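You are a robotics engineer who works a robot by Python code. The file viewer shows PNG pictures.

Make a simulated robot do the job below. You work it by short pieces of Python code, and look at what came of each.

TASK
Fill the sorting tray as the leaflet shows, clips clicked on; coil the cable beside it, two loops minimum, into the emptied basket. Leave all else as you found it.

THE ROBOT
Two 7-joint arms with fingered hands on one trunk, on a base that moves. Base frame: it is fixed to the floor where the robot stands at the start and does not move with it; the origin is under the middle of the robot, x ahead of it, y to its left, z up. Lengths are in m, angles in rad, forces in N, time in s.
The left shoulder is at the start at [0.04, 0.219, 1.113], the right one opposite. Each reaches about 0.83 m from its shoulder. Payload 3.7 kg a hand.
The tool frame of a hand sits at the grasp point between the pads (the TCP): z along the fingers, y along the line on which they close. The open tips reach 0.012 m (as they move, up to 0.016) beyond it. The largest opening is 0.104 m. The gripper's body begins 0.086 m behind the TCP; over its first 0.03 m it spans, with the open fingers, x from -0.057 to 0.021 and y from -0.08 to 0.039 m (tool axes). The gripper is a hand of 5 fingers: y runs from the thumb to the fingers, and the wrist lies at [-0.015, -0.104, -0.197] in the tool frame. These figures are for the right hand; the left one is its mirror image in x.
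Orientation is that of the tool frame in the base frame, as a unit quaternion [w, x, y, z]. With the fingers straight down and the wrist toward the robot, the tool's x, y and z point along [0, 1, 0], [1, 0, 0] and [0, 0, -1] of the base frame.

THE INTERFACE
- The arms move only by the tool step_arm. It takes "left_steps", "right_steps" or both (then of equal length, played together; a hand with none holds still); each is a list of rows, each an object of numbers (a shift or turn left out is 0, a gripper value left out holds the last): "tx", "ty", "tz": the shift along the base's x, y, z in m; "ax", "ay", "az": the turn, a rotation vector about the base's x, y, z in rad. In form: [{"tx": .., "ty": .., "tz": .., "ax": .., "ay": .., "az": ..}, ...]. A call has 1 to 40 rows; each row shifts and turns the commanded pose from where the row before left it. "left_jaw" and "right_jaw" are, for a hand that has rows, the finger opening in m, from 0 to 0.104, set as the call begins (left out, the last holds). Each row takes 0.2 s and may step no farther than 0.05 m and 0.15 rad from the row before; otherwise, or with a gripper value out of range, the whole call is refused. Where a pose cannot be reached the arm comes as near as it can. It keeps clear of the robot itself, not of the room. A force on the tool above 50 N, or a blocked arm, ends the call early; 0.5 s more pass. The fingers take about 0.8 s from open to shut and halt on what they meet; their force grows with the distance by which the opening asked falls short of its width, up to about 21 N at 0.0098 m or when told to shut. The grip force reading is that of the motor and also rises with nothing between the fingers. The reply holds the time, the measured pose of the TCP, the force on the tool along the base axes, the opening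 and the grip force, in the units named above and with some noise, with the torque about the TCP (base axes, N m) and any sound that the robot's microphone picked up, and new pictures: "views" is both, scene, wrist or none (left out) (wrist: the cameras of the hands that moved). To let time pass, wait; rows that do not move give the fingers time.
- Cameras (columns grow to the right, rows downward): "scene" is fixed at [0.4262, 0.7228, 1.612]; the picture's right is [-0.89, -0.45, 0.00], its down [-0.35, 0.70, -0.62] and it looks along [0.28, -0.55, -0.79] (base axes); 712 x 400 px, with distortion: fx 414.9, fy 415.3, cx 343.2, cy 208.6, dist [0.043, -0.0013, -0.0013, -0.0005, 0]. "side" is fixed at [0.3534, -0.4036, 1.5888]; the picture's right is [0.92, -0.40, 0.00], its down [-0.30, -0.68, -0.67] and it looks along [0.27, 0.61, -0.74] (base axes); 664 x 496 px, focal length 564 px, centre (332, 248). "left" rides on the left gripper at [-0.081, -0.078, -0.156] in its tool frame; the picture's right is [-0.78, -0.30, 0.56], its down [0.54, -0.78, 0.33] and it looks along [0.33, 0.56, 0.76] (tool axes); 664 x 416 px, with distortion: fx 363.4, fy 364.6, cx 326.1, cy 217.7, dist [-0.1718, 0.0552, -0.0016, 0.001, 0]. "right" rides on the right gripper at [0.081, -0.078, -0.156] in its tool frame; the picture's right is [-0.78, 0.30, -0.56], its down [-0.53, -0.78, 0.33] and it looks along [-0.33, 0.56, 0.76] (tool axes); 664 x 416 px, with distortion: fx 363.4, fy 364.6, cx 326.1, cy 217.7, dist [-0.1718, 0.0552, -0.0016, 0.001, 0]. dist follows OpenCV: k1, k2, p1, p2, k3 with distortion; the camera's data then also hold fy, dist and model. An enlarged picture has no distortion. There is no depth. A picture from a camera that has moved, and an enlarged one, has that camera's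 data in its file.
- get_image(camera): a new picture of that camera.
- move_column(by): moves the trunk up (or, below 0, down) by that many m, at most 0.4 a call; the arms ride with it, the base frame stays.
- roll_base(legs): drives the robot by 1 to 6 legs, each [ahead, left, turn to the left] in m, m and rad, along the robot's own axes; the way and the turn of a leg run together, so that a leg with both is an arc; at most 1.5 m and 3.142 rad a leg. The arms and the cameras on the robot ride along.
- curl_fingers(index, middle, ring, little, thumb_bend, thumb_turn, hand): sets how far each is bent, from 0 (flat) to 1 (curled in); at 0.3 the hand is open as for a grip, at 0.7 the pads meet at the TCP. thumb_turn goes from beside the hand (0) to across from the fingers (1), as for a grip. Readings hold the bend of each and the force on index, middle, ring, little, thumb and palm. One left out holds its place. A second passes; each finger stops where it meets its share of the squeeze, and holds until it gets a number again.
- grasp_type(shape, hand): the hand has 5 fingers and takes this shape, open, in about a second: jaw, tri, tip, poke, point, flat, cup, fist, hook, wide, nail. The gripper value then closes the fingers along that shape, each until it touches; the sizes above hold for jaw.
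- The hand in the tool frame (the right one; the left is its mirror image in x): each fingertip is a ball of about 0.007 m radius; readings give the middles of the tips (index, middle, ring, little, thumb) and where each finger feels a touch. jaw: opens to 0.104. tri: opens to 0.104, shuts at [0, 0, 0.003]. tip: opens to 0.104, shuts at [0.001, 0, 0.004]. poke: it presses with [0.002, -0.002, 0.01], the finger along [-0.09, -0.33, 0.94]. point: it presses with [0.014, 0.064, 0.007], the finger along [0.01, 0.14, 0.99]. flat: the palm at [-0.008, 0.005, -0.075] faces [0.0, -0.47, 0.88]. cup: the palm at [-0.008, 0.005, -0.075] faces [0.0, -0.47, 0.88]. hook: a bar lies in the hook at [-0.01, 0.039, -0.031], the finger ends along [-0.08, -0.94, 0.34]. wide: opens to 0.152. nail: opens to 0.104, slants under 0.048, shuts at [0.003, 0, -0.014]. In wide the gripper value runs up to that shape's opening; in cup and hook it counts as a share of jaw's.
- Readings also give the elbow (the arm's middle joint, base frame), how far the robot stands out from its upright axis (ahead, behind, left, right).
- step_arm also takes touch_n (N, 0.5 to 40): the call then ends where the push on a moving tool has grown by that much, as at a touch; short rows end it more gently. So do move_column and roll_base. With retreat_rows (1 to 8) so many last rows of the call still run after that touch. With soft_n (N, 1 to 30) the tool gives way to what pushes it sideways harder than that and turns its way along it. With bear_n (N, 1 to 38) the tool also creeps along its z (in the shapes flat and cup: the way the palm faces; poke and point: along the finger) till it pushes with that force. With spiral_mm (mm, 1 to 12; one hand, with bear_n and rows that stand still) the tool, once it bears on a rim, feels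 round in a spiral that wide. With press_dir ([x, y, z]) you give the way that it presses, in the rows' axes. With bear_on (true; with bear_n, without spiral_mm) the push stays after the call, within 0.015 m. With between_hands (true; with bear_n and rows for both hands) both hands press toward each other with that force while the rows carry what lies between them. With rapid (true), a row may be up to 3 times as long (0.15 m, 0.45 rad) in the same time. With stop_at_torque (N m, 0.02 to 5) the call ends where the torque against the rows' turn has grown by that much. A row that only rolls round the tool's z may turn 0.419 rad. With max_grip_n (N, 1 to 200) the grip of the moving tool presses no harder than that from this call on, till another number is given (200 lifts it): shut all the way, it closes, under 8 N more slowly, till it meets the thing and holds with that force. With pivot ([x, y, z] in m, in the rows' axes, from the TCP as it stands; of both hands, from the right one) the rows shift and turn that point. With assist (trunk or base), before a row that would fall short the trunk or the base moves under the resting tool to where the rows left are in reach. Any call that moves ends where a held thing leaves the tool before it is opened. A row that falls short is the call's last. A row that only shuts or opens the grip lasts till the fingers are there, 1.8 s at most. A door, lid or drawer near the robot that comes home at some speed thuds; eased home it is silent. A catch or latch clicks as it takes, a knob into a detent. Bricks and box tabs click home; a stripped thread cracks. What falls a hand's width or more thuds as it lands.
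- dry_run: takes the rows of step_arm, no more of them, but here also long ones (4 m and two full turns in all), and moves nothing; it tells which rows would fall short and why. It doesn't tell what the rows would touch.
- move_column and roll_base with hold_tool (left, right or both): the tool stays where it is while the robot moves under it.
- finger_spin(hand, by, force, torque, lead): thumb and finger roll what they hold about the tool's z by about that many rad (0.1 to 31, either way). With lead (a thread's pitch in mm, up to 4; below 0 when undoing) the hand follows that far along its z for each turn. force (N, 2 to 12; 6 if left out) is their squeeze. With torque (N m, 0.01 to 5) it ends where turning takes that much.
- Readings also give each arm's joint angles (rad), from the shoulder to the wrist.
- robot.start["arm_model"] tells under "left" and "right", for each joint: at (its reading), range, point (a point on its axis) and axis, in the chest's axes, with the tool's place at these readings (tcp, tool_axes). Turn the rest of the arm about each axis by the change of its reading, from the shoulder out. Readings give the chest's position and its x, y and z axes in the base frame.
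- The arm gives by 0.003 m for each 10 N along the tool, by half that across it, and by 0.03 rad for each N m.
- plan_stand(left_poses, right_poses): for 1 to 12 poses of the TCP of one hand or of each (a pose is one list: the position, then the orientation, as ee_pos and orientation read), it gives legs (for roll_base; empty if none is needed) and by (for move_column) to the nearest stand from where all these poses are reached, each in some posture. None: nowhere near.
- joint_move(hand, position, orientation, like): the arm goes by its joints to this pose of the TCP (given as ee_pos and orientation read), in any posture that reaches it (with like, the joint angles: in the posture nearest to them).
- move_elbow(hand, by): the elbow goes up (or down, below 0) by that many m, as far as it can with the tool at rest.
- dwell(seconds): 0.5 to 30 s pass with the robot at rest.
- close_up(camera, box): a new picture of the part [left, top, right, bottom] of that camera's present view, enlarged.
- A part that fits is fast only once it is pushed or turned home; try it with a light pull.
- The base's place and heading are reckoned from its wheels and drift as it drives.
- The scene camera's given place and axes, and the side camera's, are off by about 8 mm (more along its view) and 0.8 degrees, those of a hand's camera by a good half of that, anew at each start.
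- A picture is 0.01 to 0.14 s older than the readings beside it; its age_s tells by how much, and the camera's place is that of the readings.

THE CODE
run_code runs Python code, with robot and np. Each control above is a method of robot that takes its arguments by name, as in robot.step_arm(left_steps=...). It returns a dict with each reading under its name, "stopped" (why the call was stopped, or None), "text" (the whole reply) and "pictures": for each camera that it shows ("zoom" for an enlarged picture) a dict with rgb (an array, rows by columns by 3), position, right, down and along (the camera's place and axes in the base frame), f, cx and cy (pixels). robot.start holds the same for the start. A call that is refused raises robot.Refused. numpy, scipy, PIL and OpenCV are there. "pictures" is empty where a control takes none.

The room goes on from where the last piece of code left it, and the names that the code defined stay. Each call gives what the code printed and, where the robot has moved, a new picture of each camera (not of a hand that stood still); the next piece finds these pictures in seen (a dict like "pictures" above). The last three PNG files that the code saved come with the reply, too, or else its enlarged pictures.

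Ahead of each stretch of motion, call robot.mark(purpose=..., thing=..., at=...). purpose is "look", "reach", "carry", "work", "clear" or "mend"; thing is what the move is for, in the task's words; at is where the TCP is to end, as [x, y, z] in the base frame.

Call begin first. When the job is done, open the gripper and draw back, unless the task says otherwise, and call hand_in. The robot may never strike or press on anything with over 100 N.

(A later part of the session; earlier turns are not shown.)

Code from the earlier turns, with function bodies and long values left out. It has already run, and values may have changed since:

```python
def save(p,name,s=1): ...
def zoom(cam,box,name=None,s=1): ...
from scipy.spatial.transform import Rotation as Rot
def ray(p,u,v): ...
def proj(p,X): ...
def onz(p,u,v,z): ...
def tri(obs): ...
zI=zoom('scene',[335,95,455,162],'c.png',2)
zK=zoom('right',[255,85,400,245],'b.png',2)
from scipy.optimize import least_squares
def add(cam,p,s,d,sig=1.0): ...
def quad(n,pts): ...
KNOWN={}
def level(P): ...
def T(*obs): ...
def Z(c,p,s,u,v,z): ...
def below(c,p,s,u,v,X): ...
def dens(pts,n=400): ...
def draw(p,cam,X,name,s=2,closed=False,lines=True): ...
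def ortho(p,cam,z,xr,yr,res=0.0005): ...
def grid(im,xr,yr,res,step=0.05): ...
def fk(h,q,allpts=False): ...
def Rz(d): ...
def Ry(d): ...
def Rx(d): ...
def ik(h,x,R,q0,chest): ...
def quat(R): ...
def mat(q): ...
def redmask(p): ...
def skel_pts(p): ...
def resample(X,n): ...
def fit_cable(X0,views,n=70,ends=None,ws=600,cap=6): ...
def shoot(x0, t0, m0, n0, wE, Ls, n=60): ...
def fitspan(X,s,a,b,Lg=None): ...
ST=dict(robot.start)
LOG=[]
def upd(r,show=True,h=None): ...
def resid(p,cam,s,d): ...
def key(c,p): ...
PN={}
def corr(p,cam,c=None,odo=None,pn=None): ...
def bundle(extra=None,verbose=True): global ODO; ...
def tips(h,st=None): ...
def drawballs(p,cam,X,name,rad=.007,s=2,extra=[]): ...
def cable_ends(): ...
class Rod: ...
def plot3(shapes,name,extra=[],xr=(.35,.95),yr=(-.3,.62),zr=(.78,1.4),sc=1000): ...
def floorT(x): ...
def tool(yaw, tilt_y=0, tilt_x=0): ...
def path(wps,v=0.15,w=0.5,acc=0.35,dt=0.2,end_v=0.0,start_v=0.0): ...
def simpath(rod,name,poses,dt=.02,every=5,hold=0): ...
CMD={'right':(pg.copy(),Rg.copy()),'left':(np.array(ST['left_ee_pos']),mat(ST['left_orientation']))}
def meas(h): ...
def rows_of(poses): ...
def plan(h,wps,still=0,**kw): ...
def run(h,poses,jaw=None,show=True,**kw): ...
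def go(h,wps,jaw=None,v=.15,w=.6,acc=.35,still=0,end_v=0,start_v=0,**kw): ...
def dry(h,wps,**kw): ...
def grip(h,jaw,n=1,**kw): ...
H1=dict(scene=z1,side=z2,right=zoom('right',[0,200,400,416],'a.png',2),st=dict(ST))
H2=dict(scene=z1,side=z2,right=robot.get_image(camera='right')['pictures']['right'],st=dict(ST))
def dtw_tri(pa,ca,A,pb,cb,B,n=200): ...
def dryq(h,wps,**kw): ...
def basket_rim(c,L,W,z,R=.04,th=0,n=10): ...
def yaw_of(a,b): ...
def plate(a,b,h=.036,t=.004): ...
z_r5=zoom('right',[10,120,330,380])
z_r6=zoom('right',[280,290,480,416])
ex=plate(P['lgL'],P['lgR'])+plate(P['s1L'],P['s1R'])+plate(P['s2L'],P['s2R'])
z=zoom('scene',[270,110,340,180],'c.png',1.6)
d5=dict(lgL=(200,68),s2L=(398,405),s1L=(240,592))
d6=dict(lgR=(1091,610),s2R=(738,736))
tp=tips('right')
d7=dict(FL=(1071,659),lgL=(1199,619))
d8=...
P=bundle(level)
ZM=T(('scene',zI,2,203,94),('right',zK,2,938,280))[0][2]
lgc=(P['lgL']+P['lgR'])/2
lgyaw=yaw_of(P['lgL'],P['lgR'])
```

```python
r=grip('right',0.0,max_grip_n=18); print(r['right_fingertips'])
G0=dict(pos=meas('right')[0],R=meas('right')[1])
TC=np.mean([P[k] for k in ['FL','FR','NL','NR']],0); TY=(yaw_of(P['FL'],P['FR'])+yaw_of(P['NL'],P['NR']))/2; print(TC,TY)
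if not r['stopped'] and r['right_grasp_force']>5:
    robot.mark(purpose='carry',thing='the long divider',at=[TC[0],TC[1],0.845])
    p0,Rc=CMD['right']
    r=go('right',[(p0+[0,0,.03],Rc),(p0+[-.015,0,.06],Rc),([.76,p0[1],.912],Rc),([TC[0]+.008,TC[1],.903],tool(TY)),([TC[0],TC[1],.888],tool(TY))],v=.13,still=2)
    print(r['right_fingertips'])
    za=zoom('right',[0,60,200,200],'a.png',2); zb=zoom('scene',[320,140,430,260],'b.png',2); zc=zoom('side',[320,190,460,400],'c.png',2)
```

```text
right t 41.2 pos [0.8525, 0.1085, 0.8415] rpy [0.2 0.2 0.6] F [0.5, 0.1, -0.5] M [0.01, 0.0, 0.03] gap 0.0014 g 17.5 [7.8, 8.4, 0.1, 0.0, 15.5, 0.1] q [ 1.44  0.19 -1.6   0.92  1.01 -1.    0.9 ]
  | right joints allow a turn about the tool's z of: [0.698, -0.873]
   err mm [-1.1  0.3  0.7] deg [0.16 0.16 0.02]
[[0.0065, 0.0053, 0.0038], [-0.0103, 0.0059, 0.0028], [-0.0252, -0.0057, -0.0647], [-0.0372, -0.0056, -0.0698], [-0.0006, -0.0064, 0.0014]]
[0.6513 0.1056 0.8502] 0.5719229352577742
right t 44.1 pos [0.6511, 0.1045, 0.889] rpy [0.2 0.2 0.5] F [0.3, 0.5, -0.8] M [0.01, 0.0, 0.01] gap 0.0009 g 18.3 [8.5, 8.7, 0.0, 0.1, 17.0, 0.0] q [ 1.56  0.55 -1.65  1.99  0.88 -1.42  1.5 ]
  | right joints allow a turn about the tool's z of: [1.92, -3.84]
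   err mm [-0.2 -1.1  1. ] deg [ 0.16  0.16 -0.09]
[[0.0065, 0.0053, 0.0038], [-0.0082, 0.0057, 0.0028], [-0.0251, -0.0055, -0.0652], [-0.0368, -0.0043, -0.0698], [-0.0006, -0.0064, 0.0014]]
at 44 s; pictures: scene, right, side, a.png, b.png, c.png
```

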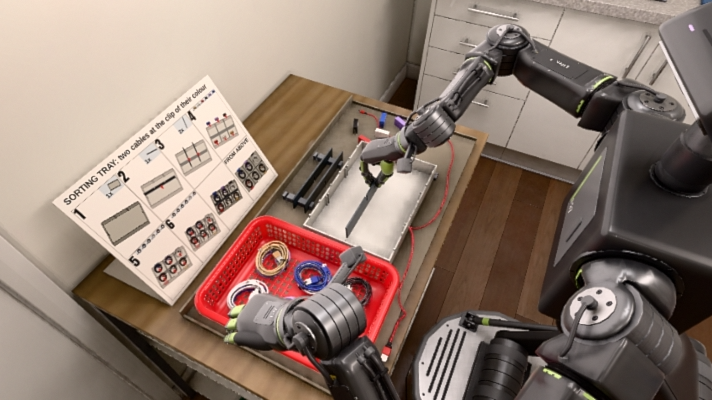

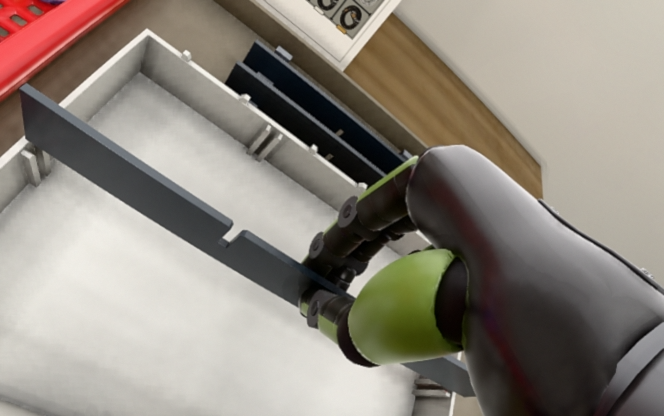

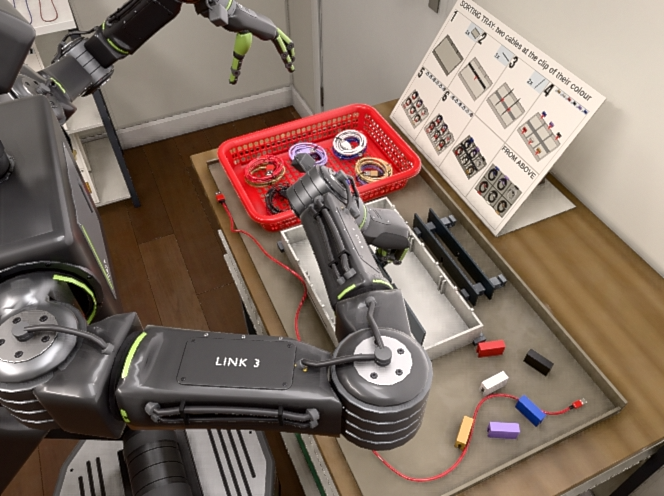

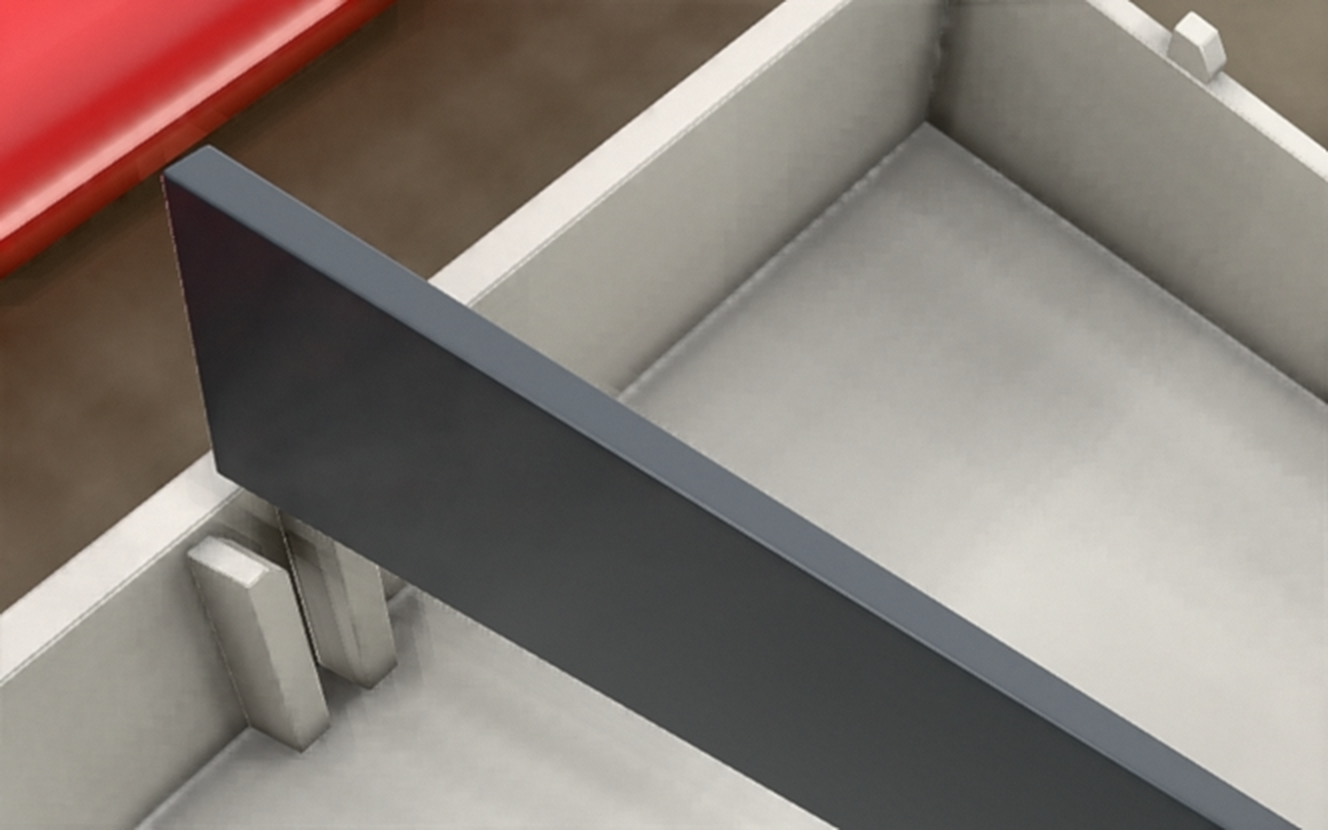

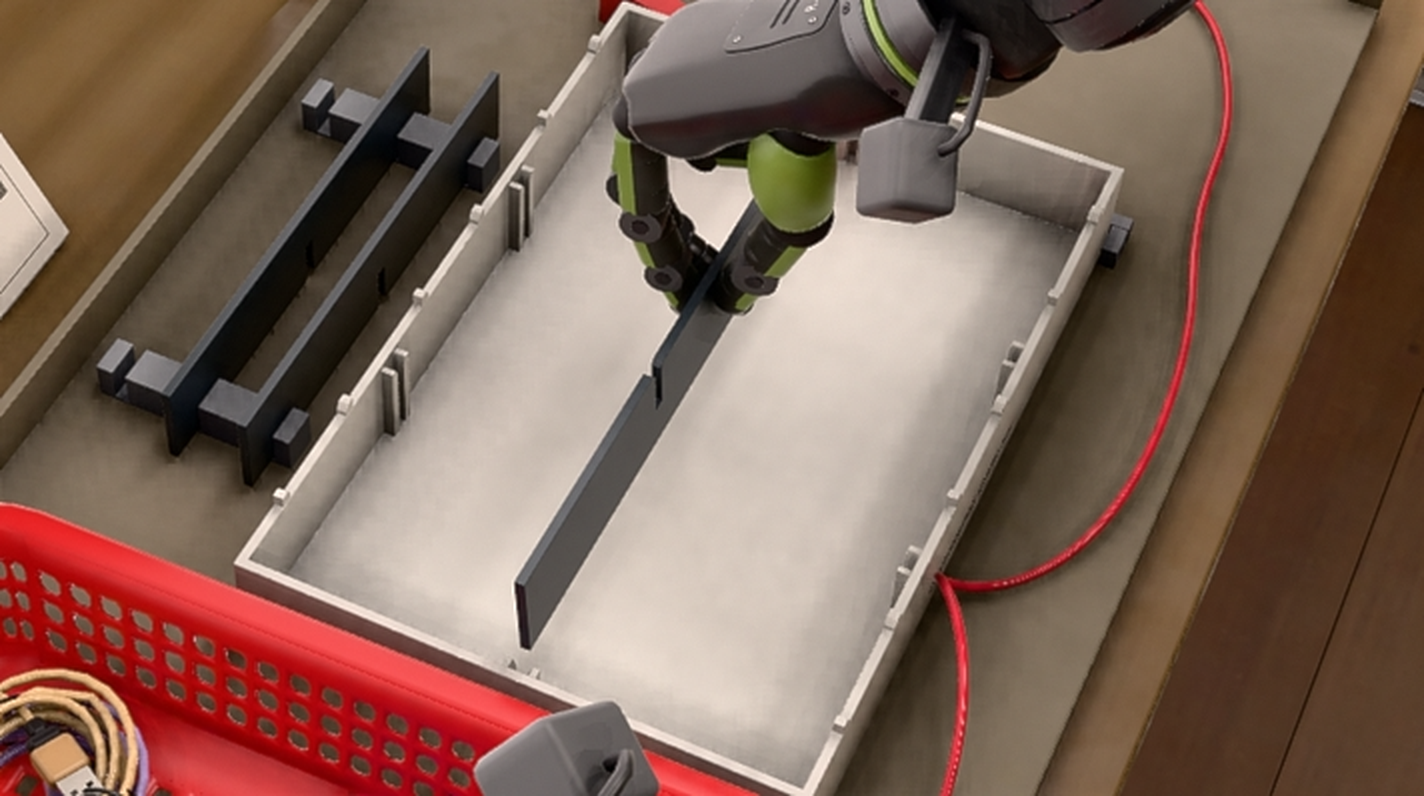

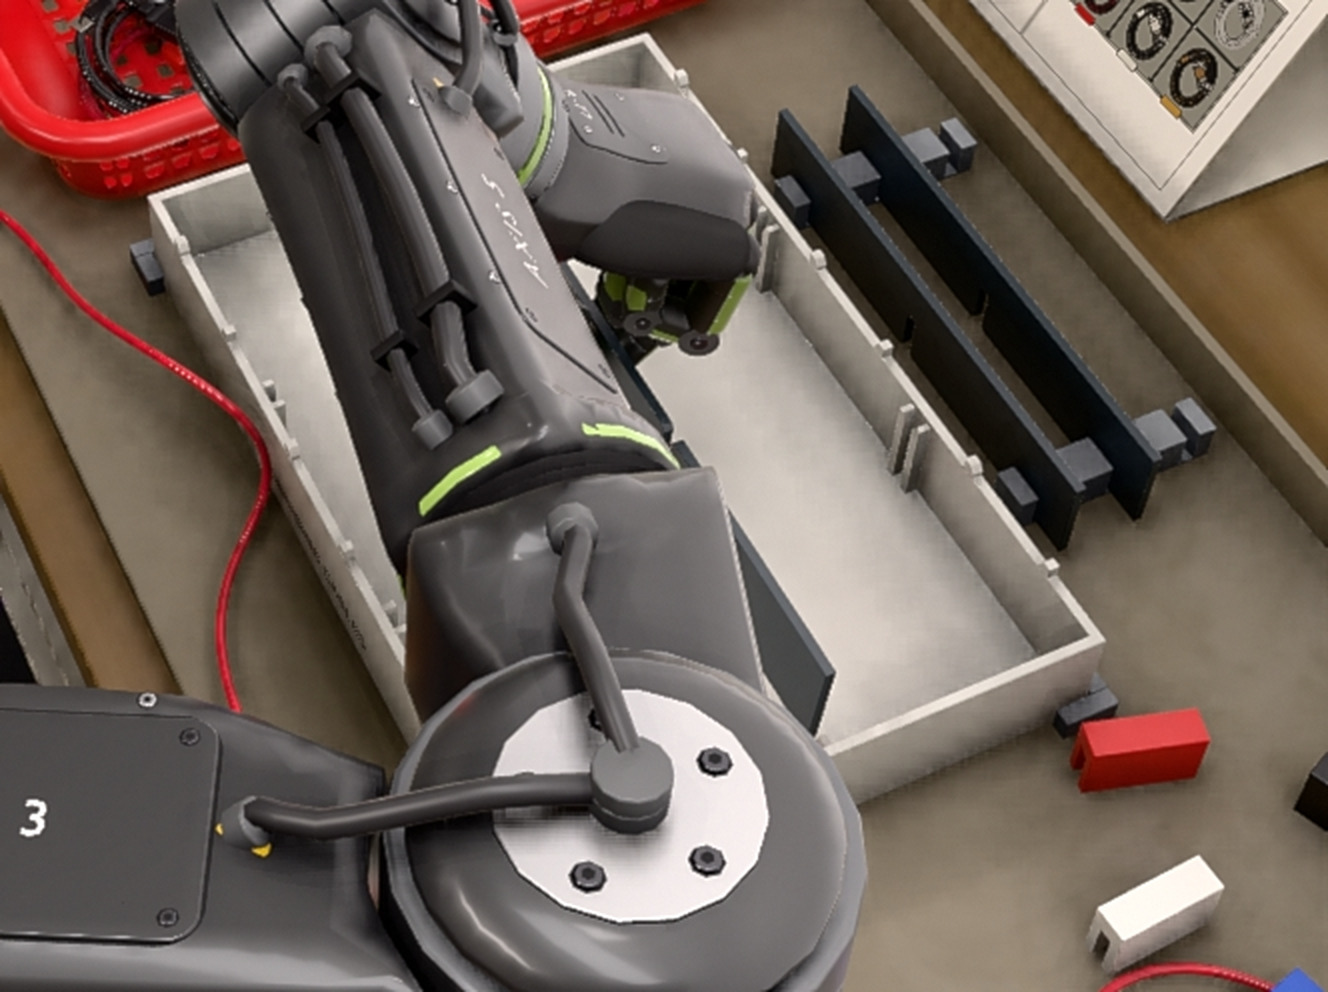

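```python
zd=zoom('right',[385,335,495,416],'a.png',2); ze=zoom('scene',[335,215,375,255],'b.png',2); zf=zoom('right',[100,10,330,180],'c.png',2)
```

```text
at 44 s; pictures: a.png, b.png, c.png
```

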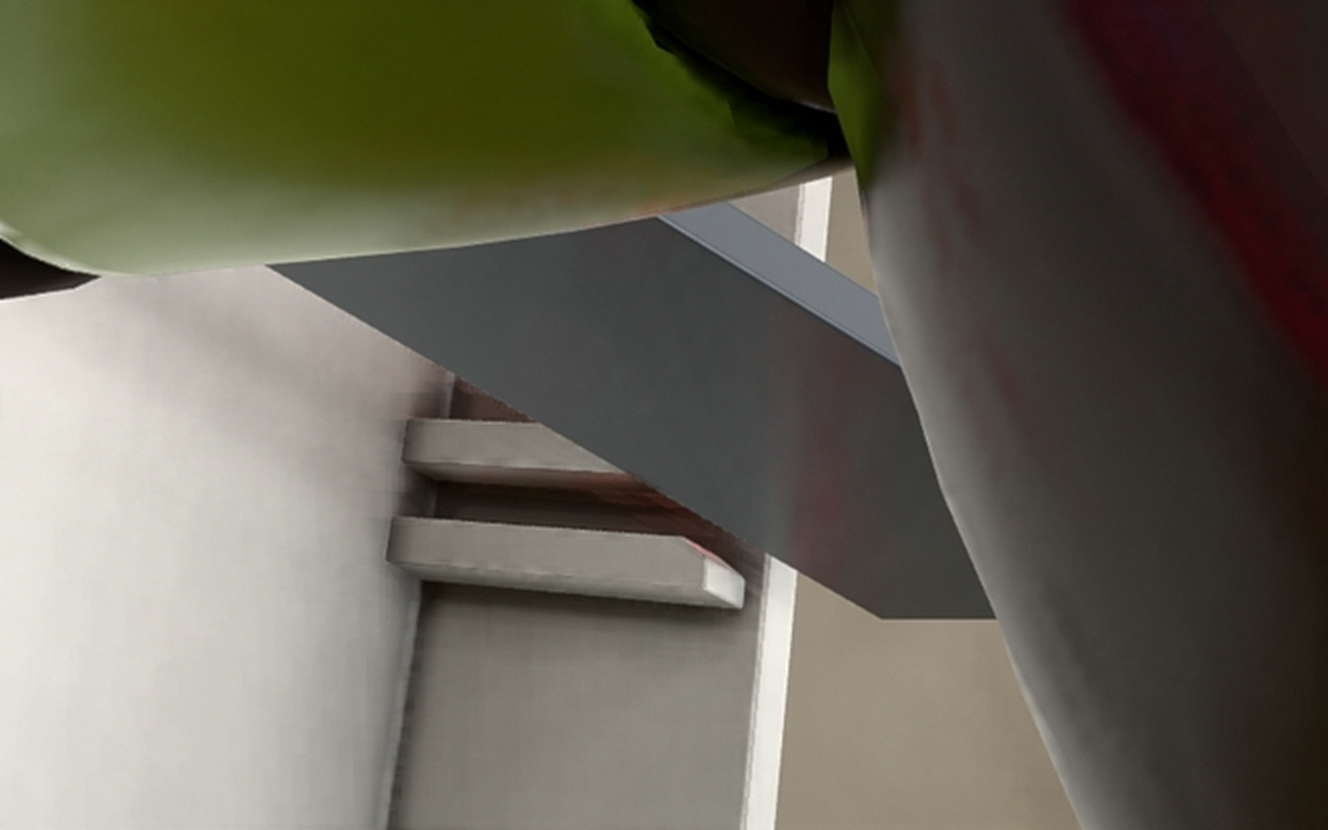

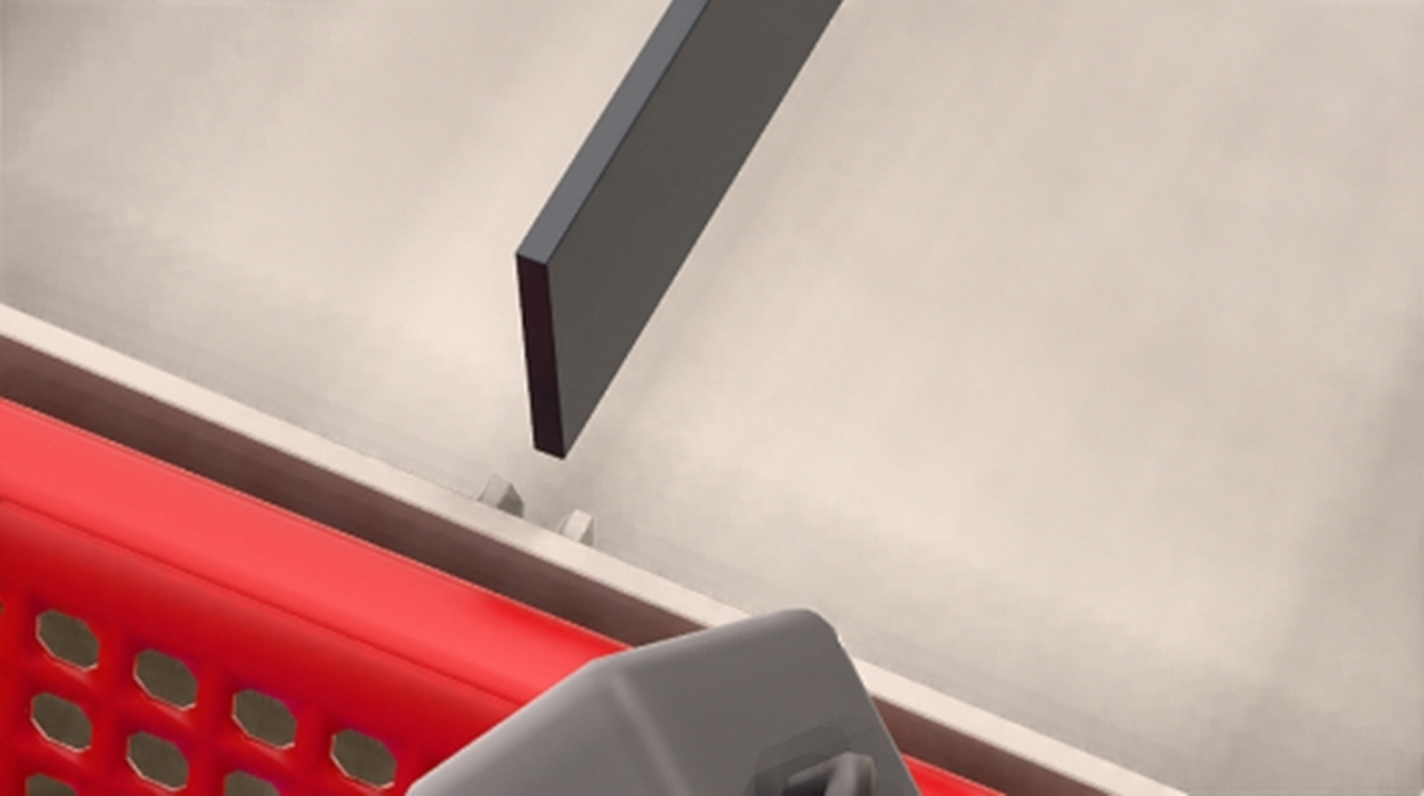

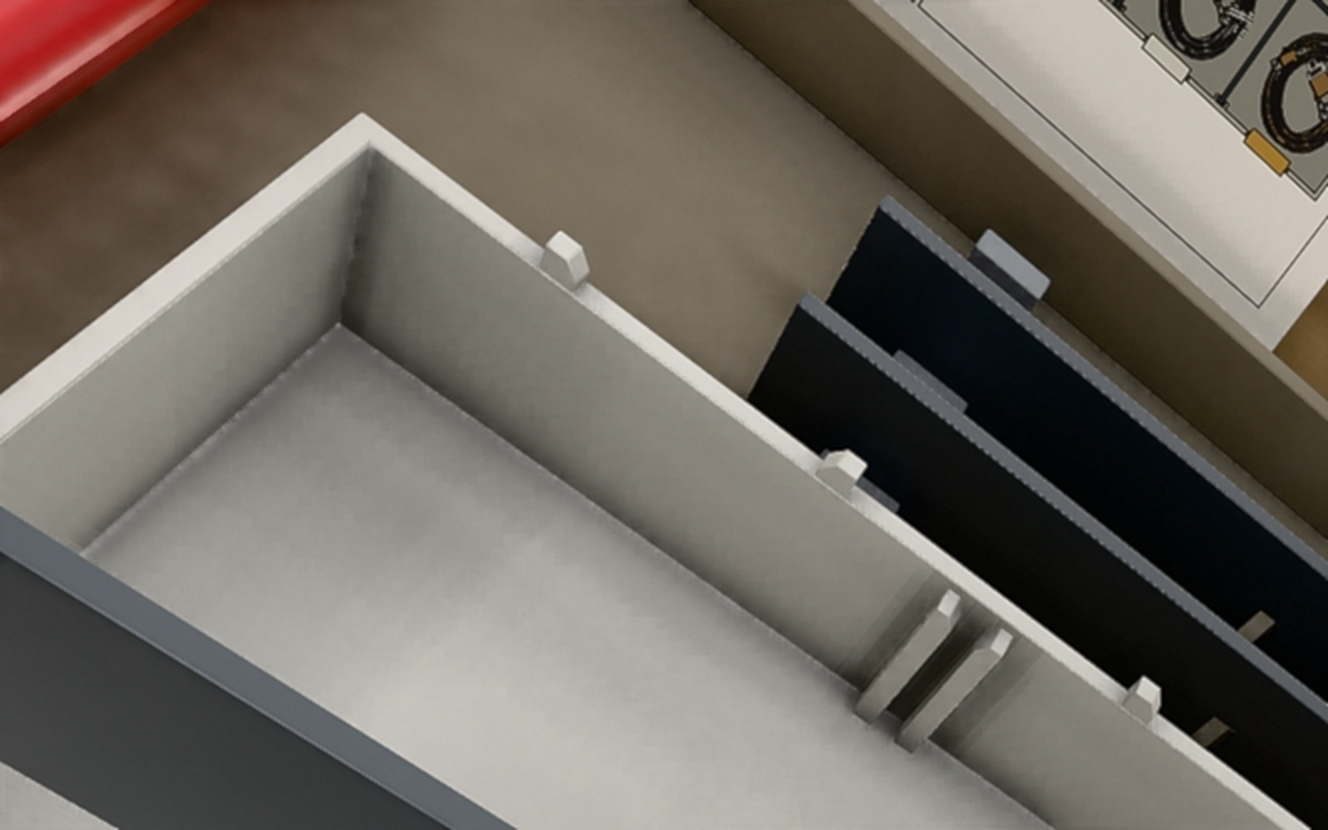

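```python
df=dict(FL=(362,112),s1L=(804,298),s2L=(884,202)); resid(zf,'right',2,df)
ZF=below('right',zf,2,340,323,Z('right',zf,2,370,146,.8502))[2]; print('floor',ZF, Z('right',zf,2,370,146,.8502))
sl=[Z('right',za,2,*a,ZF) for a in [(303,752),(330,720),(370,688),(398,662)]]; sr=[Z('right',zd,2,*a,ZF) for a in [(387,560),(392,518),(403,460),(408,419)]]
print(np.array(sl)); print(np.array(sr))
def fitpose(obs,x0,R0_,prior=None,free=None):
    def f(p):
        R=Rot.from_rotvec(p[3:6]).as_matrix()@R0_; r=[]
        for c,pic,s,loc,uv in obs:
            l=np.array(loc,float)*(1+p[6:9] if free else 1); r.append(proj(corr(pic,c),x0+p[:3]+R@l)[0]-np.array(uv)/s)
        r.append(p[:6]/(np.array(prior) if prior is not None else 1e3))
        if free: r.append(p[6:9]/np.array(free))
        return np.concatenate(r)
    s=least_squares(f,np.zeros(9 if free else 6),x_scale=.001); p=s.x
    print('res',np.round(s.fun[:2*len(obs)],1),'scale',p[6:]); return x0+p[:3],Rot.from_rotvec(p[3:6]).as_matrix()@R0_
Lh,hh,th=.1556,.036,.002
ob=[('right',za,2,(-th,Lh,0),(165,177)),('right',za,2,(th,Lh,0),(208,145)),('right',za,2,(-th,Lh,-hh),(217,470)),('right',zd,2,(-th,-Lh,-hh),(880,617)),
('scene',ze,2,(th,Lh,0),(516,254)),('scene',ze,2,(-th,Lh,0),(547,262)),('scene',ze,2,(th,Lh,-hh),(535,450)),('scene',ze,2,(-th,Lh,-hh),(565,459)),('side',zc,2,(-th,-Lh,0),(828,674)),('side',zc,2,(th,-Lh,0),(835,671))]
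x,R=fitpose(ob,meas('right')[0]+[0,0,.005],np.eye(3),free=[.1,.01,.03])
print(x,Rot.from_matrix(R).as_euler('xyz',degrees=True),meas('right')[0],CMD['right'][0])
print('bottom ends',x+R@[0,Lh,-hh],x+R@[0,-Lh,-hh])
print('slots',TC+Rz(TY)@[0,Lh,0],TC+Rz(TY)@[0,-Lh,0])
```

```text
FL [ 1.2 -1.   0. ]; s1L [ 1.5 -1.2  0. ]; s2L [ 1.5 -1.2  0. ]; 
floor 0.8129787129209962 [0.7541 0.2624 0.8502]
[[0.644  0.256  0.813 ]
 [0.6481 0.2565 0.813 ]
 [0.6529 0.2562 0.813 ]
 [0.6567 0.2563 0.813 ]]
[[ 0.6474 -0.0482  0.813 ]
 [ 0.651  -0.048   0.813 ]
 [ 0.6563 -0.0482  0.813 ]
 [ 0.6599 -0.0479  0.813 ]]
res [-1.7 -1.  -0.7  2.   0.2  2.2 -0.6  0.5 -1.3 -0.8 -2.2  0.5 -0.2 -2.4 -1.  -1.6  0.5 -0.2  2.  -0.4] scale [-0.1057  0.0003 -0.0131]
[0.6518 0.1035 0.8965] [-0.3864  4.5765  0.0855] [0.6511 0.1045 0.889 ] [0.6513 0.1056 0.888 ]
bottom ends [0.6486 0.2589 0.8596] [ 0.6492 -0.0523  0.8617]
slots [0.6498 0.2612 0.8502] [ 0.6529 -0.05    0.8502]
at 44 s; pictures: none, as the robot has not moved
```

```python
def tl(x,y,z=0): return TC+Rz(TY)@np.array([x,y,z])
def regpic(cam,obs,sp=.001,sr=.003):
    k=key(cam,obs[0][0])
    def f(pn): return np.concatenate([(proj(corr(p,cam,pn=pn),X)[0]-np.array(uv)/s)/1.0 for p,s,X,uv in obs]+[pn/([sp]*3+[sr]*3)])
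    s=least_squares(f,np.zeros(6),x_scale=.001); PN[k]=s.x; print('pn',np.round(s.x*1000,1),'res',np.round(s.fun[:-6],1)); return s.x
mL=(sl[1]+sl[2])/2; mR=(sr[1]+sr[2])/2
regpic('right',[(zf,2,P[k],df[k]) for k in df]+[(za,2,tl(0,.1508,ZF-TC[2]),(350,704)),(zd,2,tl(0,-.1508,ZF-TC[2]),(397.5,489))])
x,R=fitpose(ob,meas('right')[0]+[0,0,.005],np.eye(3),free=[.1,.01,.03])
print(x,Rot.from_matrix(R).as_euler('xyz',degrees=True),meas('right')[0],CMD['right'][0])
print('bottom ends',x+R@[0,Lh,-hh],x+R@[0,-Lh,-hh])
print('slots',tl(0,Lh),tl(0,-Lh))
```

```text
pn [-0.5  0.9 -1.5  1.2 -4.2  1. ] res [-1.2 -1.5 -1.  -0.7 -0.8 -0.5  2.3  0.8 -0.7  1. ]
res [-0.3 -2.6  1.8 -0.5  1.1 -0.1 -0.  -0.2  1.7  1.4  1.6  3.   1.  -0.6  1.   0.5 -1.2  0.7  0.6  0.3] scale [-0.0637 -0.0019 -0.0193]
[0.6512 0.104  0.8955] [-0.067   4.0844  0.2144] [0.6511 0.1045 0.889 ] [0.6513 0.1056 0.888 ]
bottom ends [0.648  0.2596 0.8594] [ 0.6492 -0.0516  0.8598]
slots [0.6498 0.2612 0.8502] [ 0.6529 -0.05    0.8502]
at 44 s; pictures: none, as the robot has not moved
```

```python
def holdrel(h,x,R):
    p,Rc=CMD[h]; return dict(t=Rc.T@(x-p),R=Rc.T@R)
def handfor(rel,x,R):
    Rh=R@rel['R'].T; return (x-Rh@rel['t'],Rh)
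R=Rot.from_euler('xyz',[-.1,4.2,.17],degrees=True).as_matrix()
pm,Rm=meas('right'); rel=dict(t=Rm.T@(x-pm),R=Rm.T@R)
Rt=Rz(TY)@Rx(-1.2)
xt=tl(0,-.0012,.002+hh+Lh*np.sin(np.radians(1.2)))
r=go('right',[handfor(rel,xt,Rt)],v=.03,w=.2,still=2)
za=zoom('right',[0,100,90,190],'a.png',2); zd=zoom('right',[385,335,495,416],'b.png',2); ze=zoom('scene',[335,215,375,255],'c.png',2)
```

```text
right t 45.6 pos [0.6518, 0.1052, 0.8854] rpy [-0.9 -4.1  1.2] F [0.3, 0.8, 0.5] M [0.01, -0.01, 0.0] gap 0.0005 g 18.0 [8.2, 8.9, 0.1, 0.0, 17.1, 0.0] q [ 1.55  0.55 -1.68  2.03  0.77 -1.44  1.55]
  | right joints allow a turn about the tool's z of: [1.745, -4.014]
   err mm [0.  0.4 0.4] deg [ 0.03 -0.09  0.2 ]
at 46 s; pictures: scene, right, side, a.png, b.png, c.png
```

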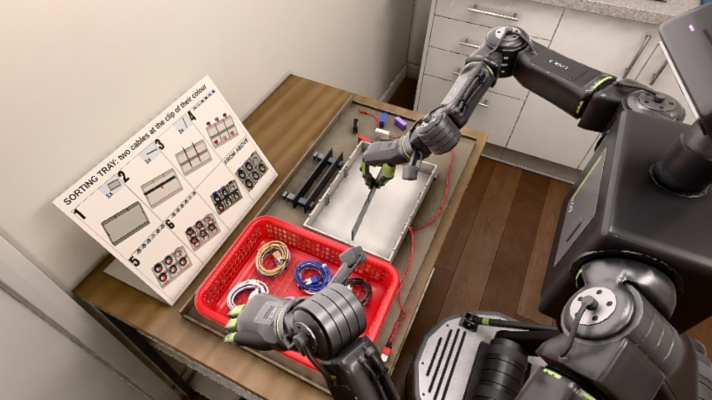

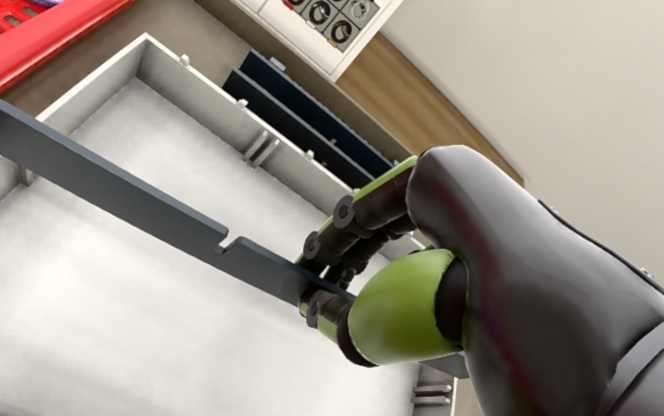

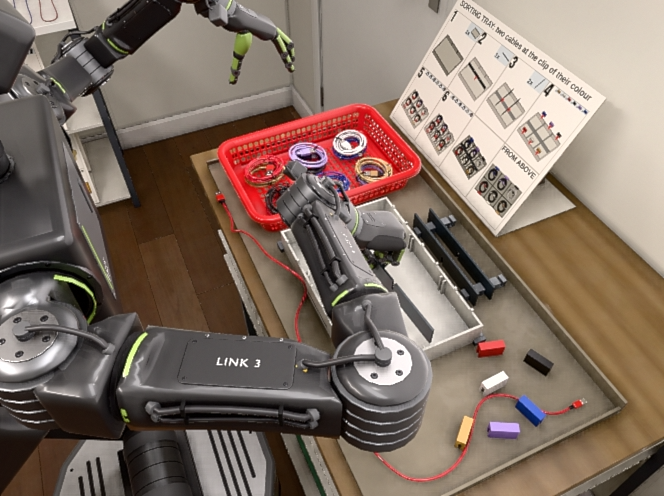

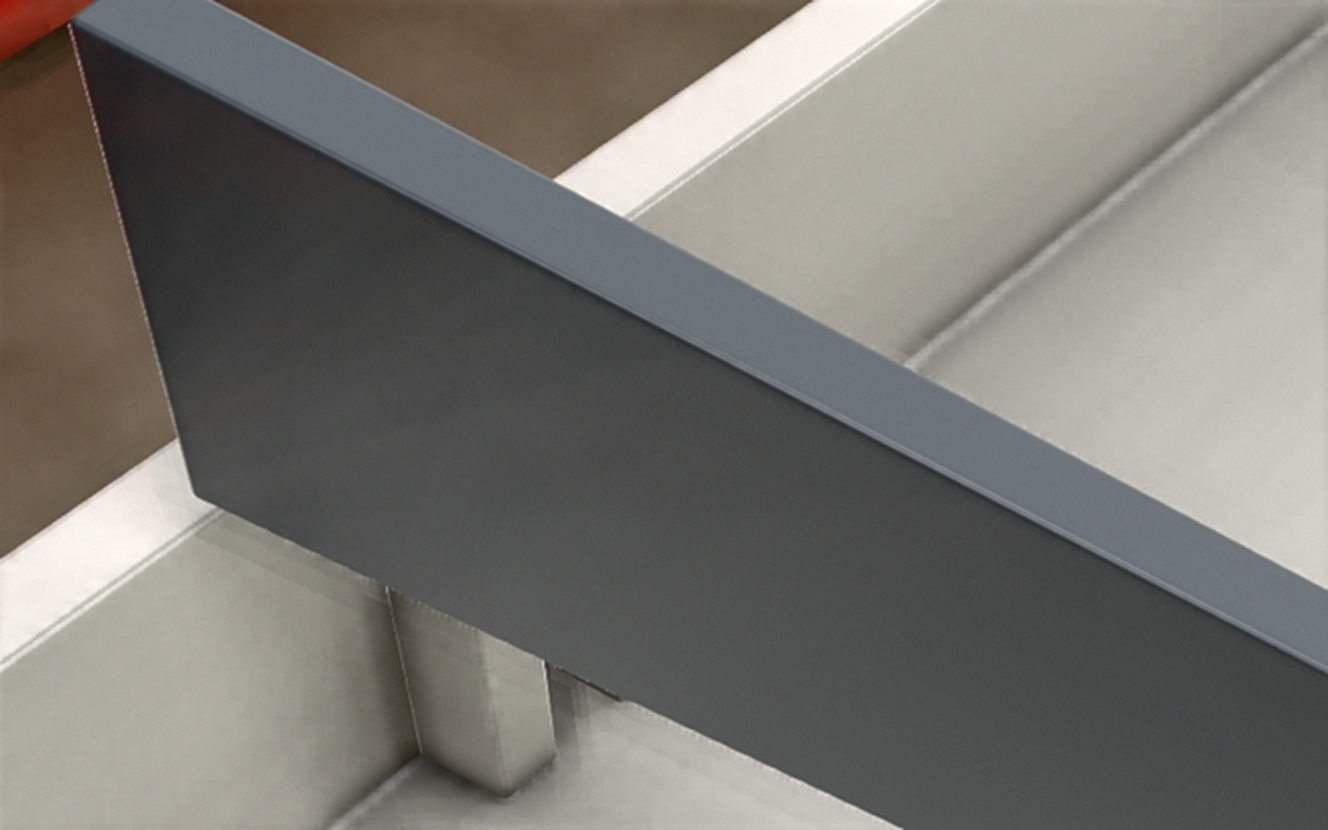

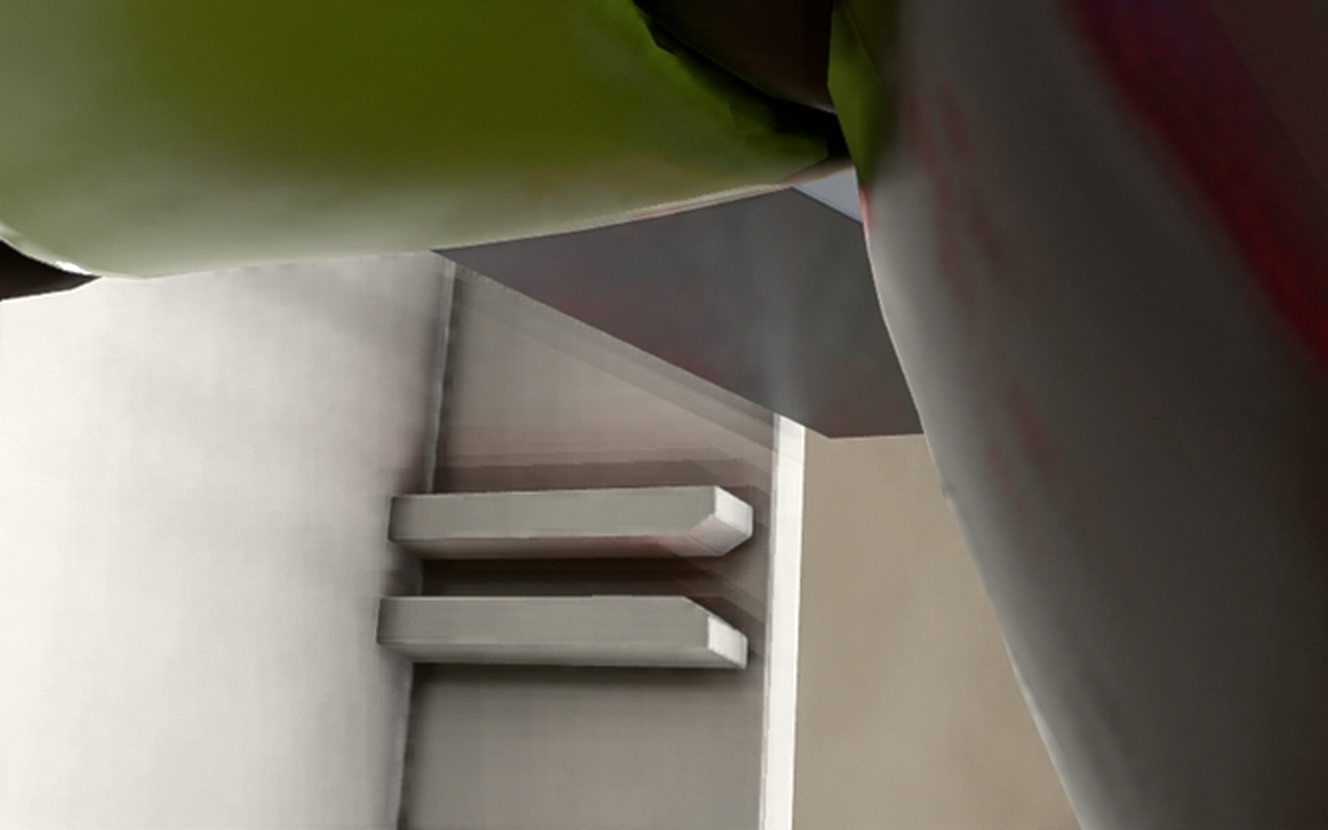

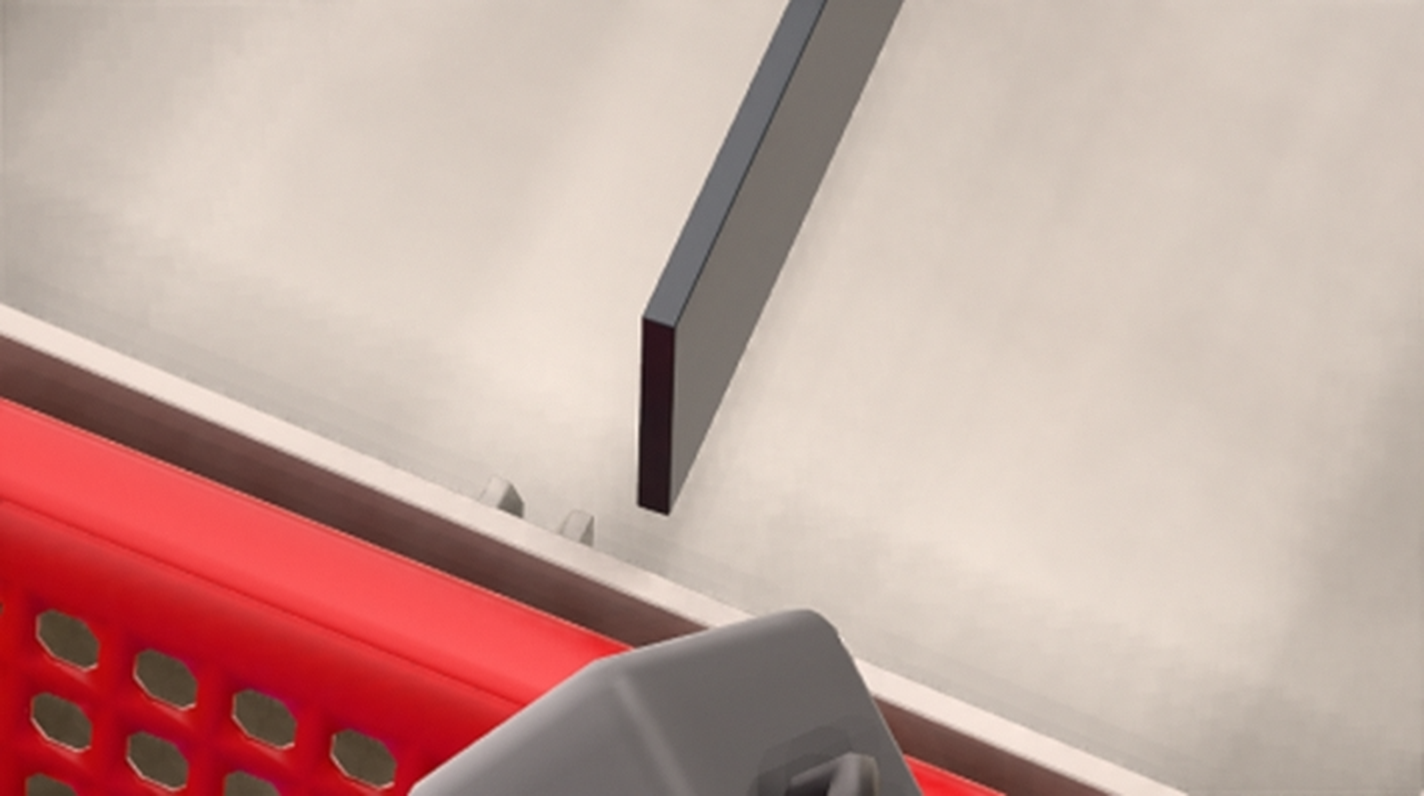

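```python
print(ST['right_fingertips'],ST['right_bend'])
r=upd(robot.dwell(seconds=0.6),h='right'); print(r['right_fingertips'],r['right_bend'])
za=zoom('right',[0,100,90,190],'a.png',2); zd=zoom('right',[385,335,495,416],'b.png',2); ze=zoom('scene',[335,215,375,255],'c.png',2)
for l in LOG[-6:]: print(l['clock'],l['right_bend'],l['right_finger forces'])
```

```text
[[0.0102, 0.0052, 0.003], [-0.0079, 0.006, 0.0045], [-0.0251, -0.0055, -0.0652], [-0.0368, -0.0043, -0.0698], [-0.0006, -0.0064, 0.0014]] [0.7, 0.7, 1.0, 1.0, 0.69, 1.0]
right t 46.2 pos [0.6519, 0.1051, 0.8855] rpy [-0.9 -4.1  1.2] F [0.3, 0.4, -1.0] M [0.03, 0.0, -0.02] gap 0.0005 g 18.1 [7.7, 8.2, 0.0, 0.0, 16.0, 0.1] q [ 1.55  0.55 -1.68  2.03  0.77 -1.44  1.55]
[[0.0093, 0.005, 0.0045], [-0.0087, 0.0061, 0.0036], [-0.0251, -0.0055, -0.0652], [-0.0368, -0.0043, -0.0698], [-0.0006, -0.0064, 0.0014]] [0.7, 0.7, 1.0, 1.0, 0.69, 1.0]
37.3 [0.62, 0.63, 0.95, 0.97, 0.64, 1.0] [0.0, 0.0, 0.0, 0.0, 0.0, 0.0]
38.9 [0.66, 0.66, 0.95, 0.96, 0.65, 1.0] [0.0, 0.2, 0.1, 0.1, 0.0, 0.0]
41.2 [0.7, 0.7, 1.0, 1.0, 0.69, 1.0] [7.8, 8.4, 0.1, 0.0, 15.5, 0.1]
44.1 [0.7, 0.7, 1.0, 1.0, 0.69, 1.0] [8.5, 8.7, 0.0, 0.1, 17.0, 0.0]
45.6 [0.7, 0.7, 1.0, 1.0, 0.69, 1.0] [8.2, 8.9, 0.1, 0.0, 17.1, 0.0]
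46.2 [0.7, 0.7, 1.0, 1.0, 0.69, 1.0] [7.7, 8.2, 0.0, 0.0, 16.0, 0.1]
at 46 s; pictures: scene, side, a.png, b.png, c.png
```

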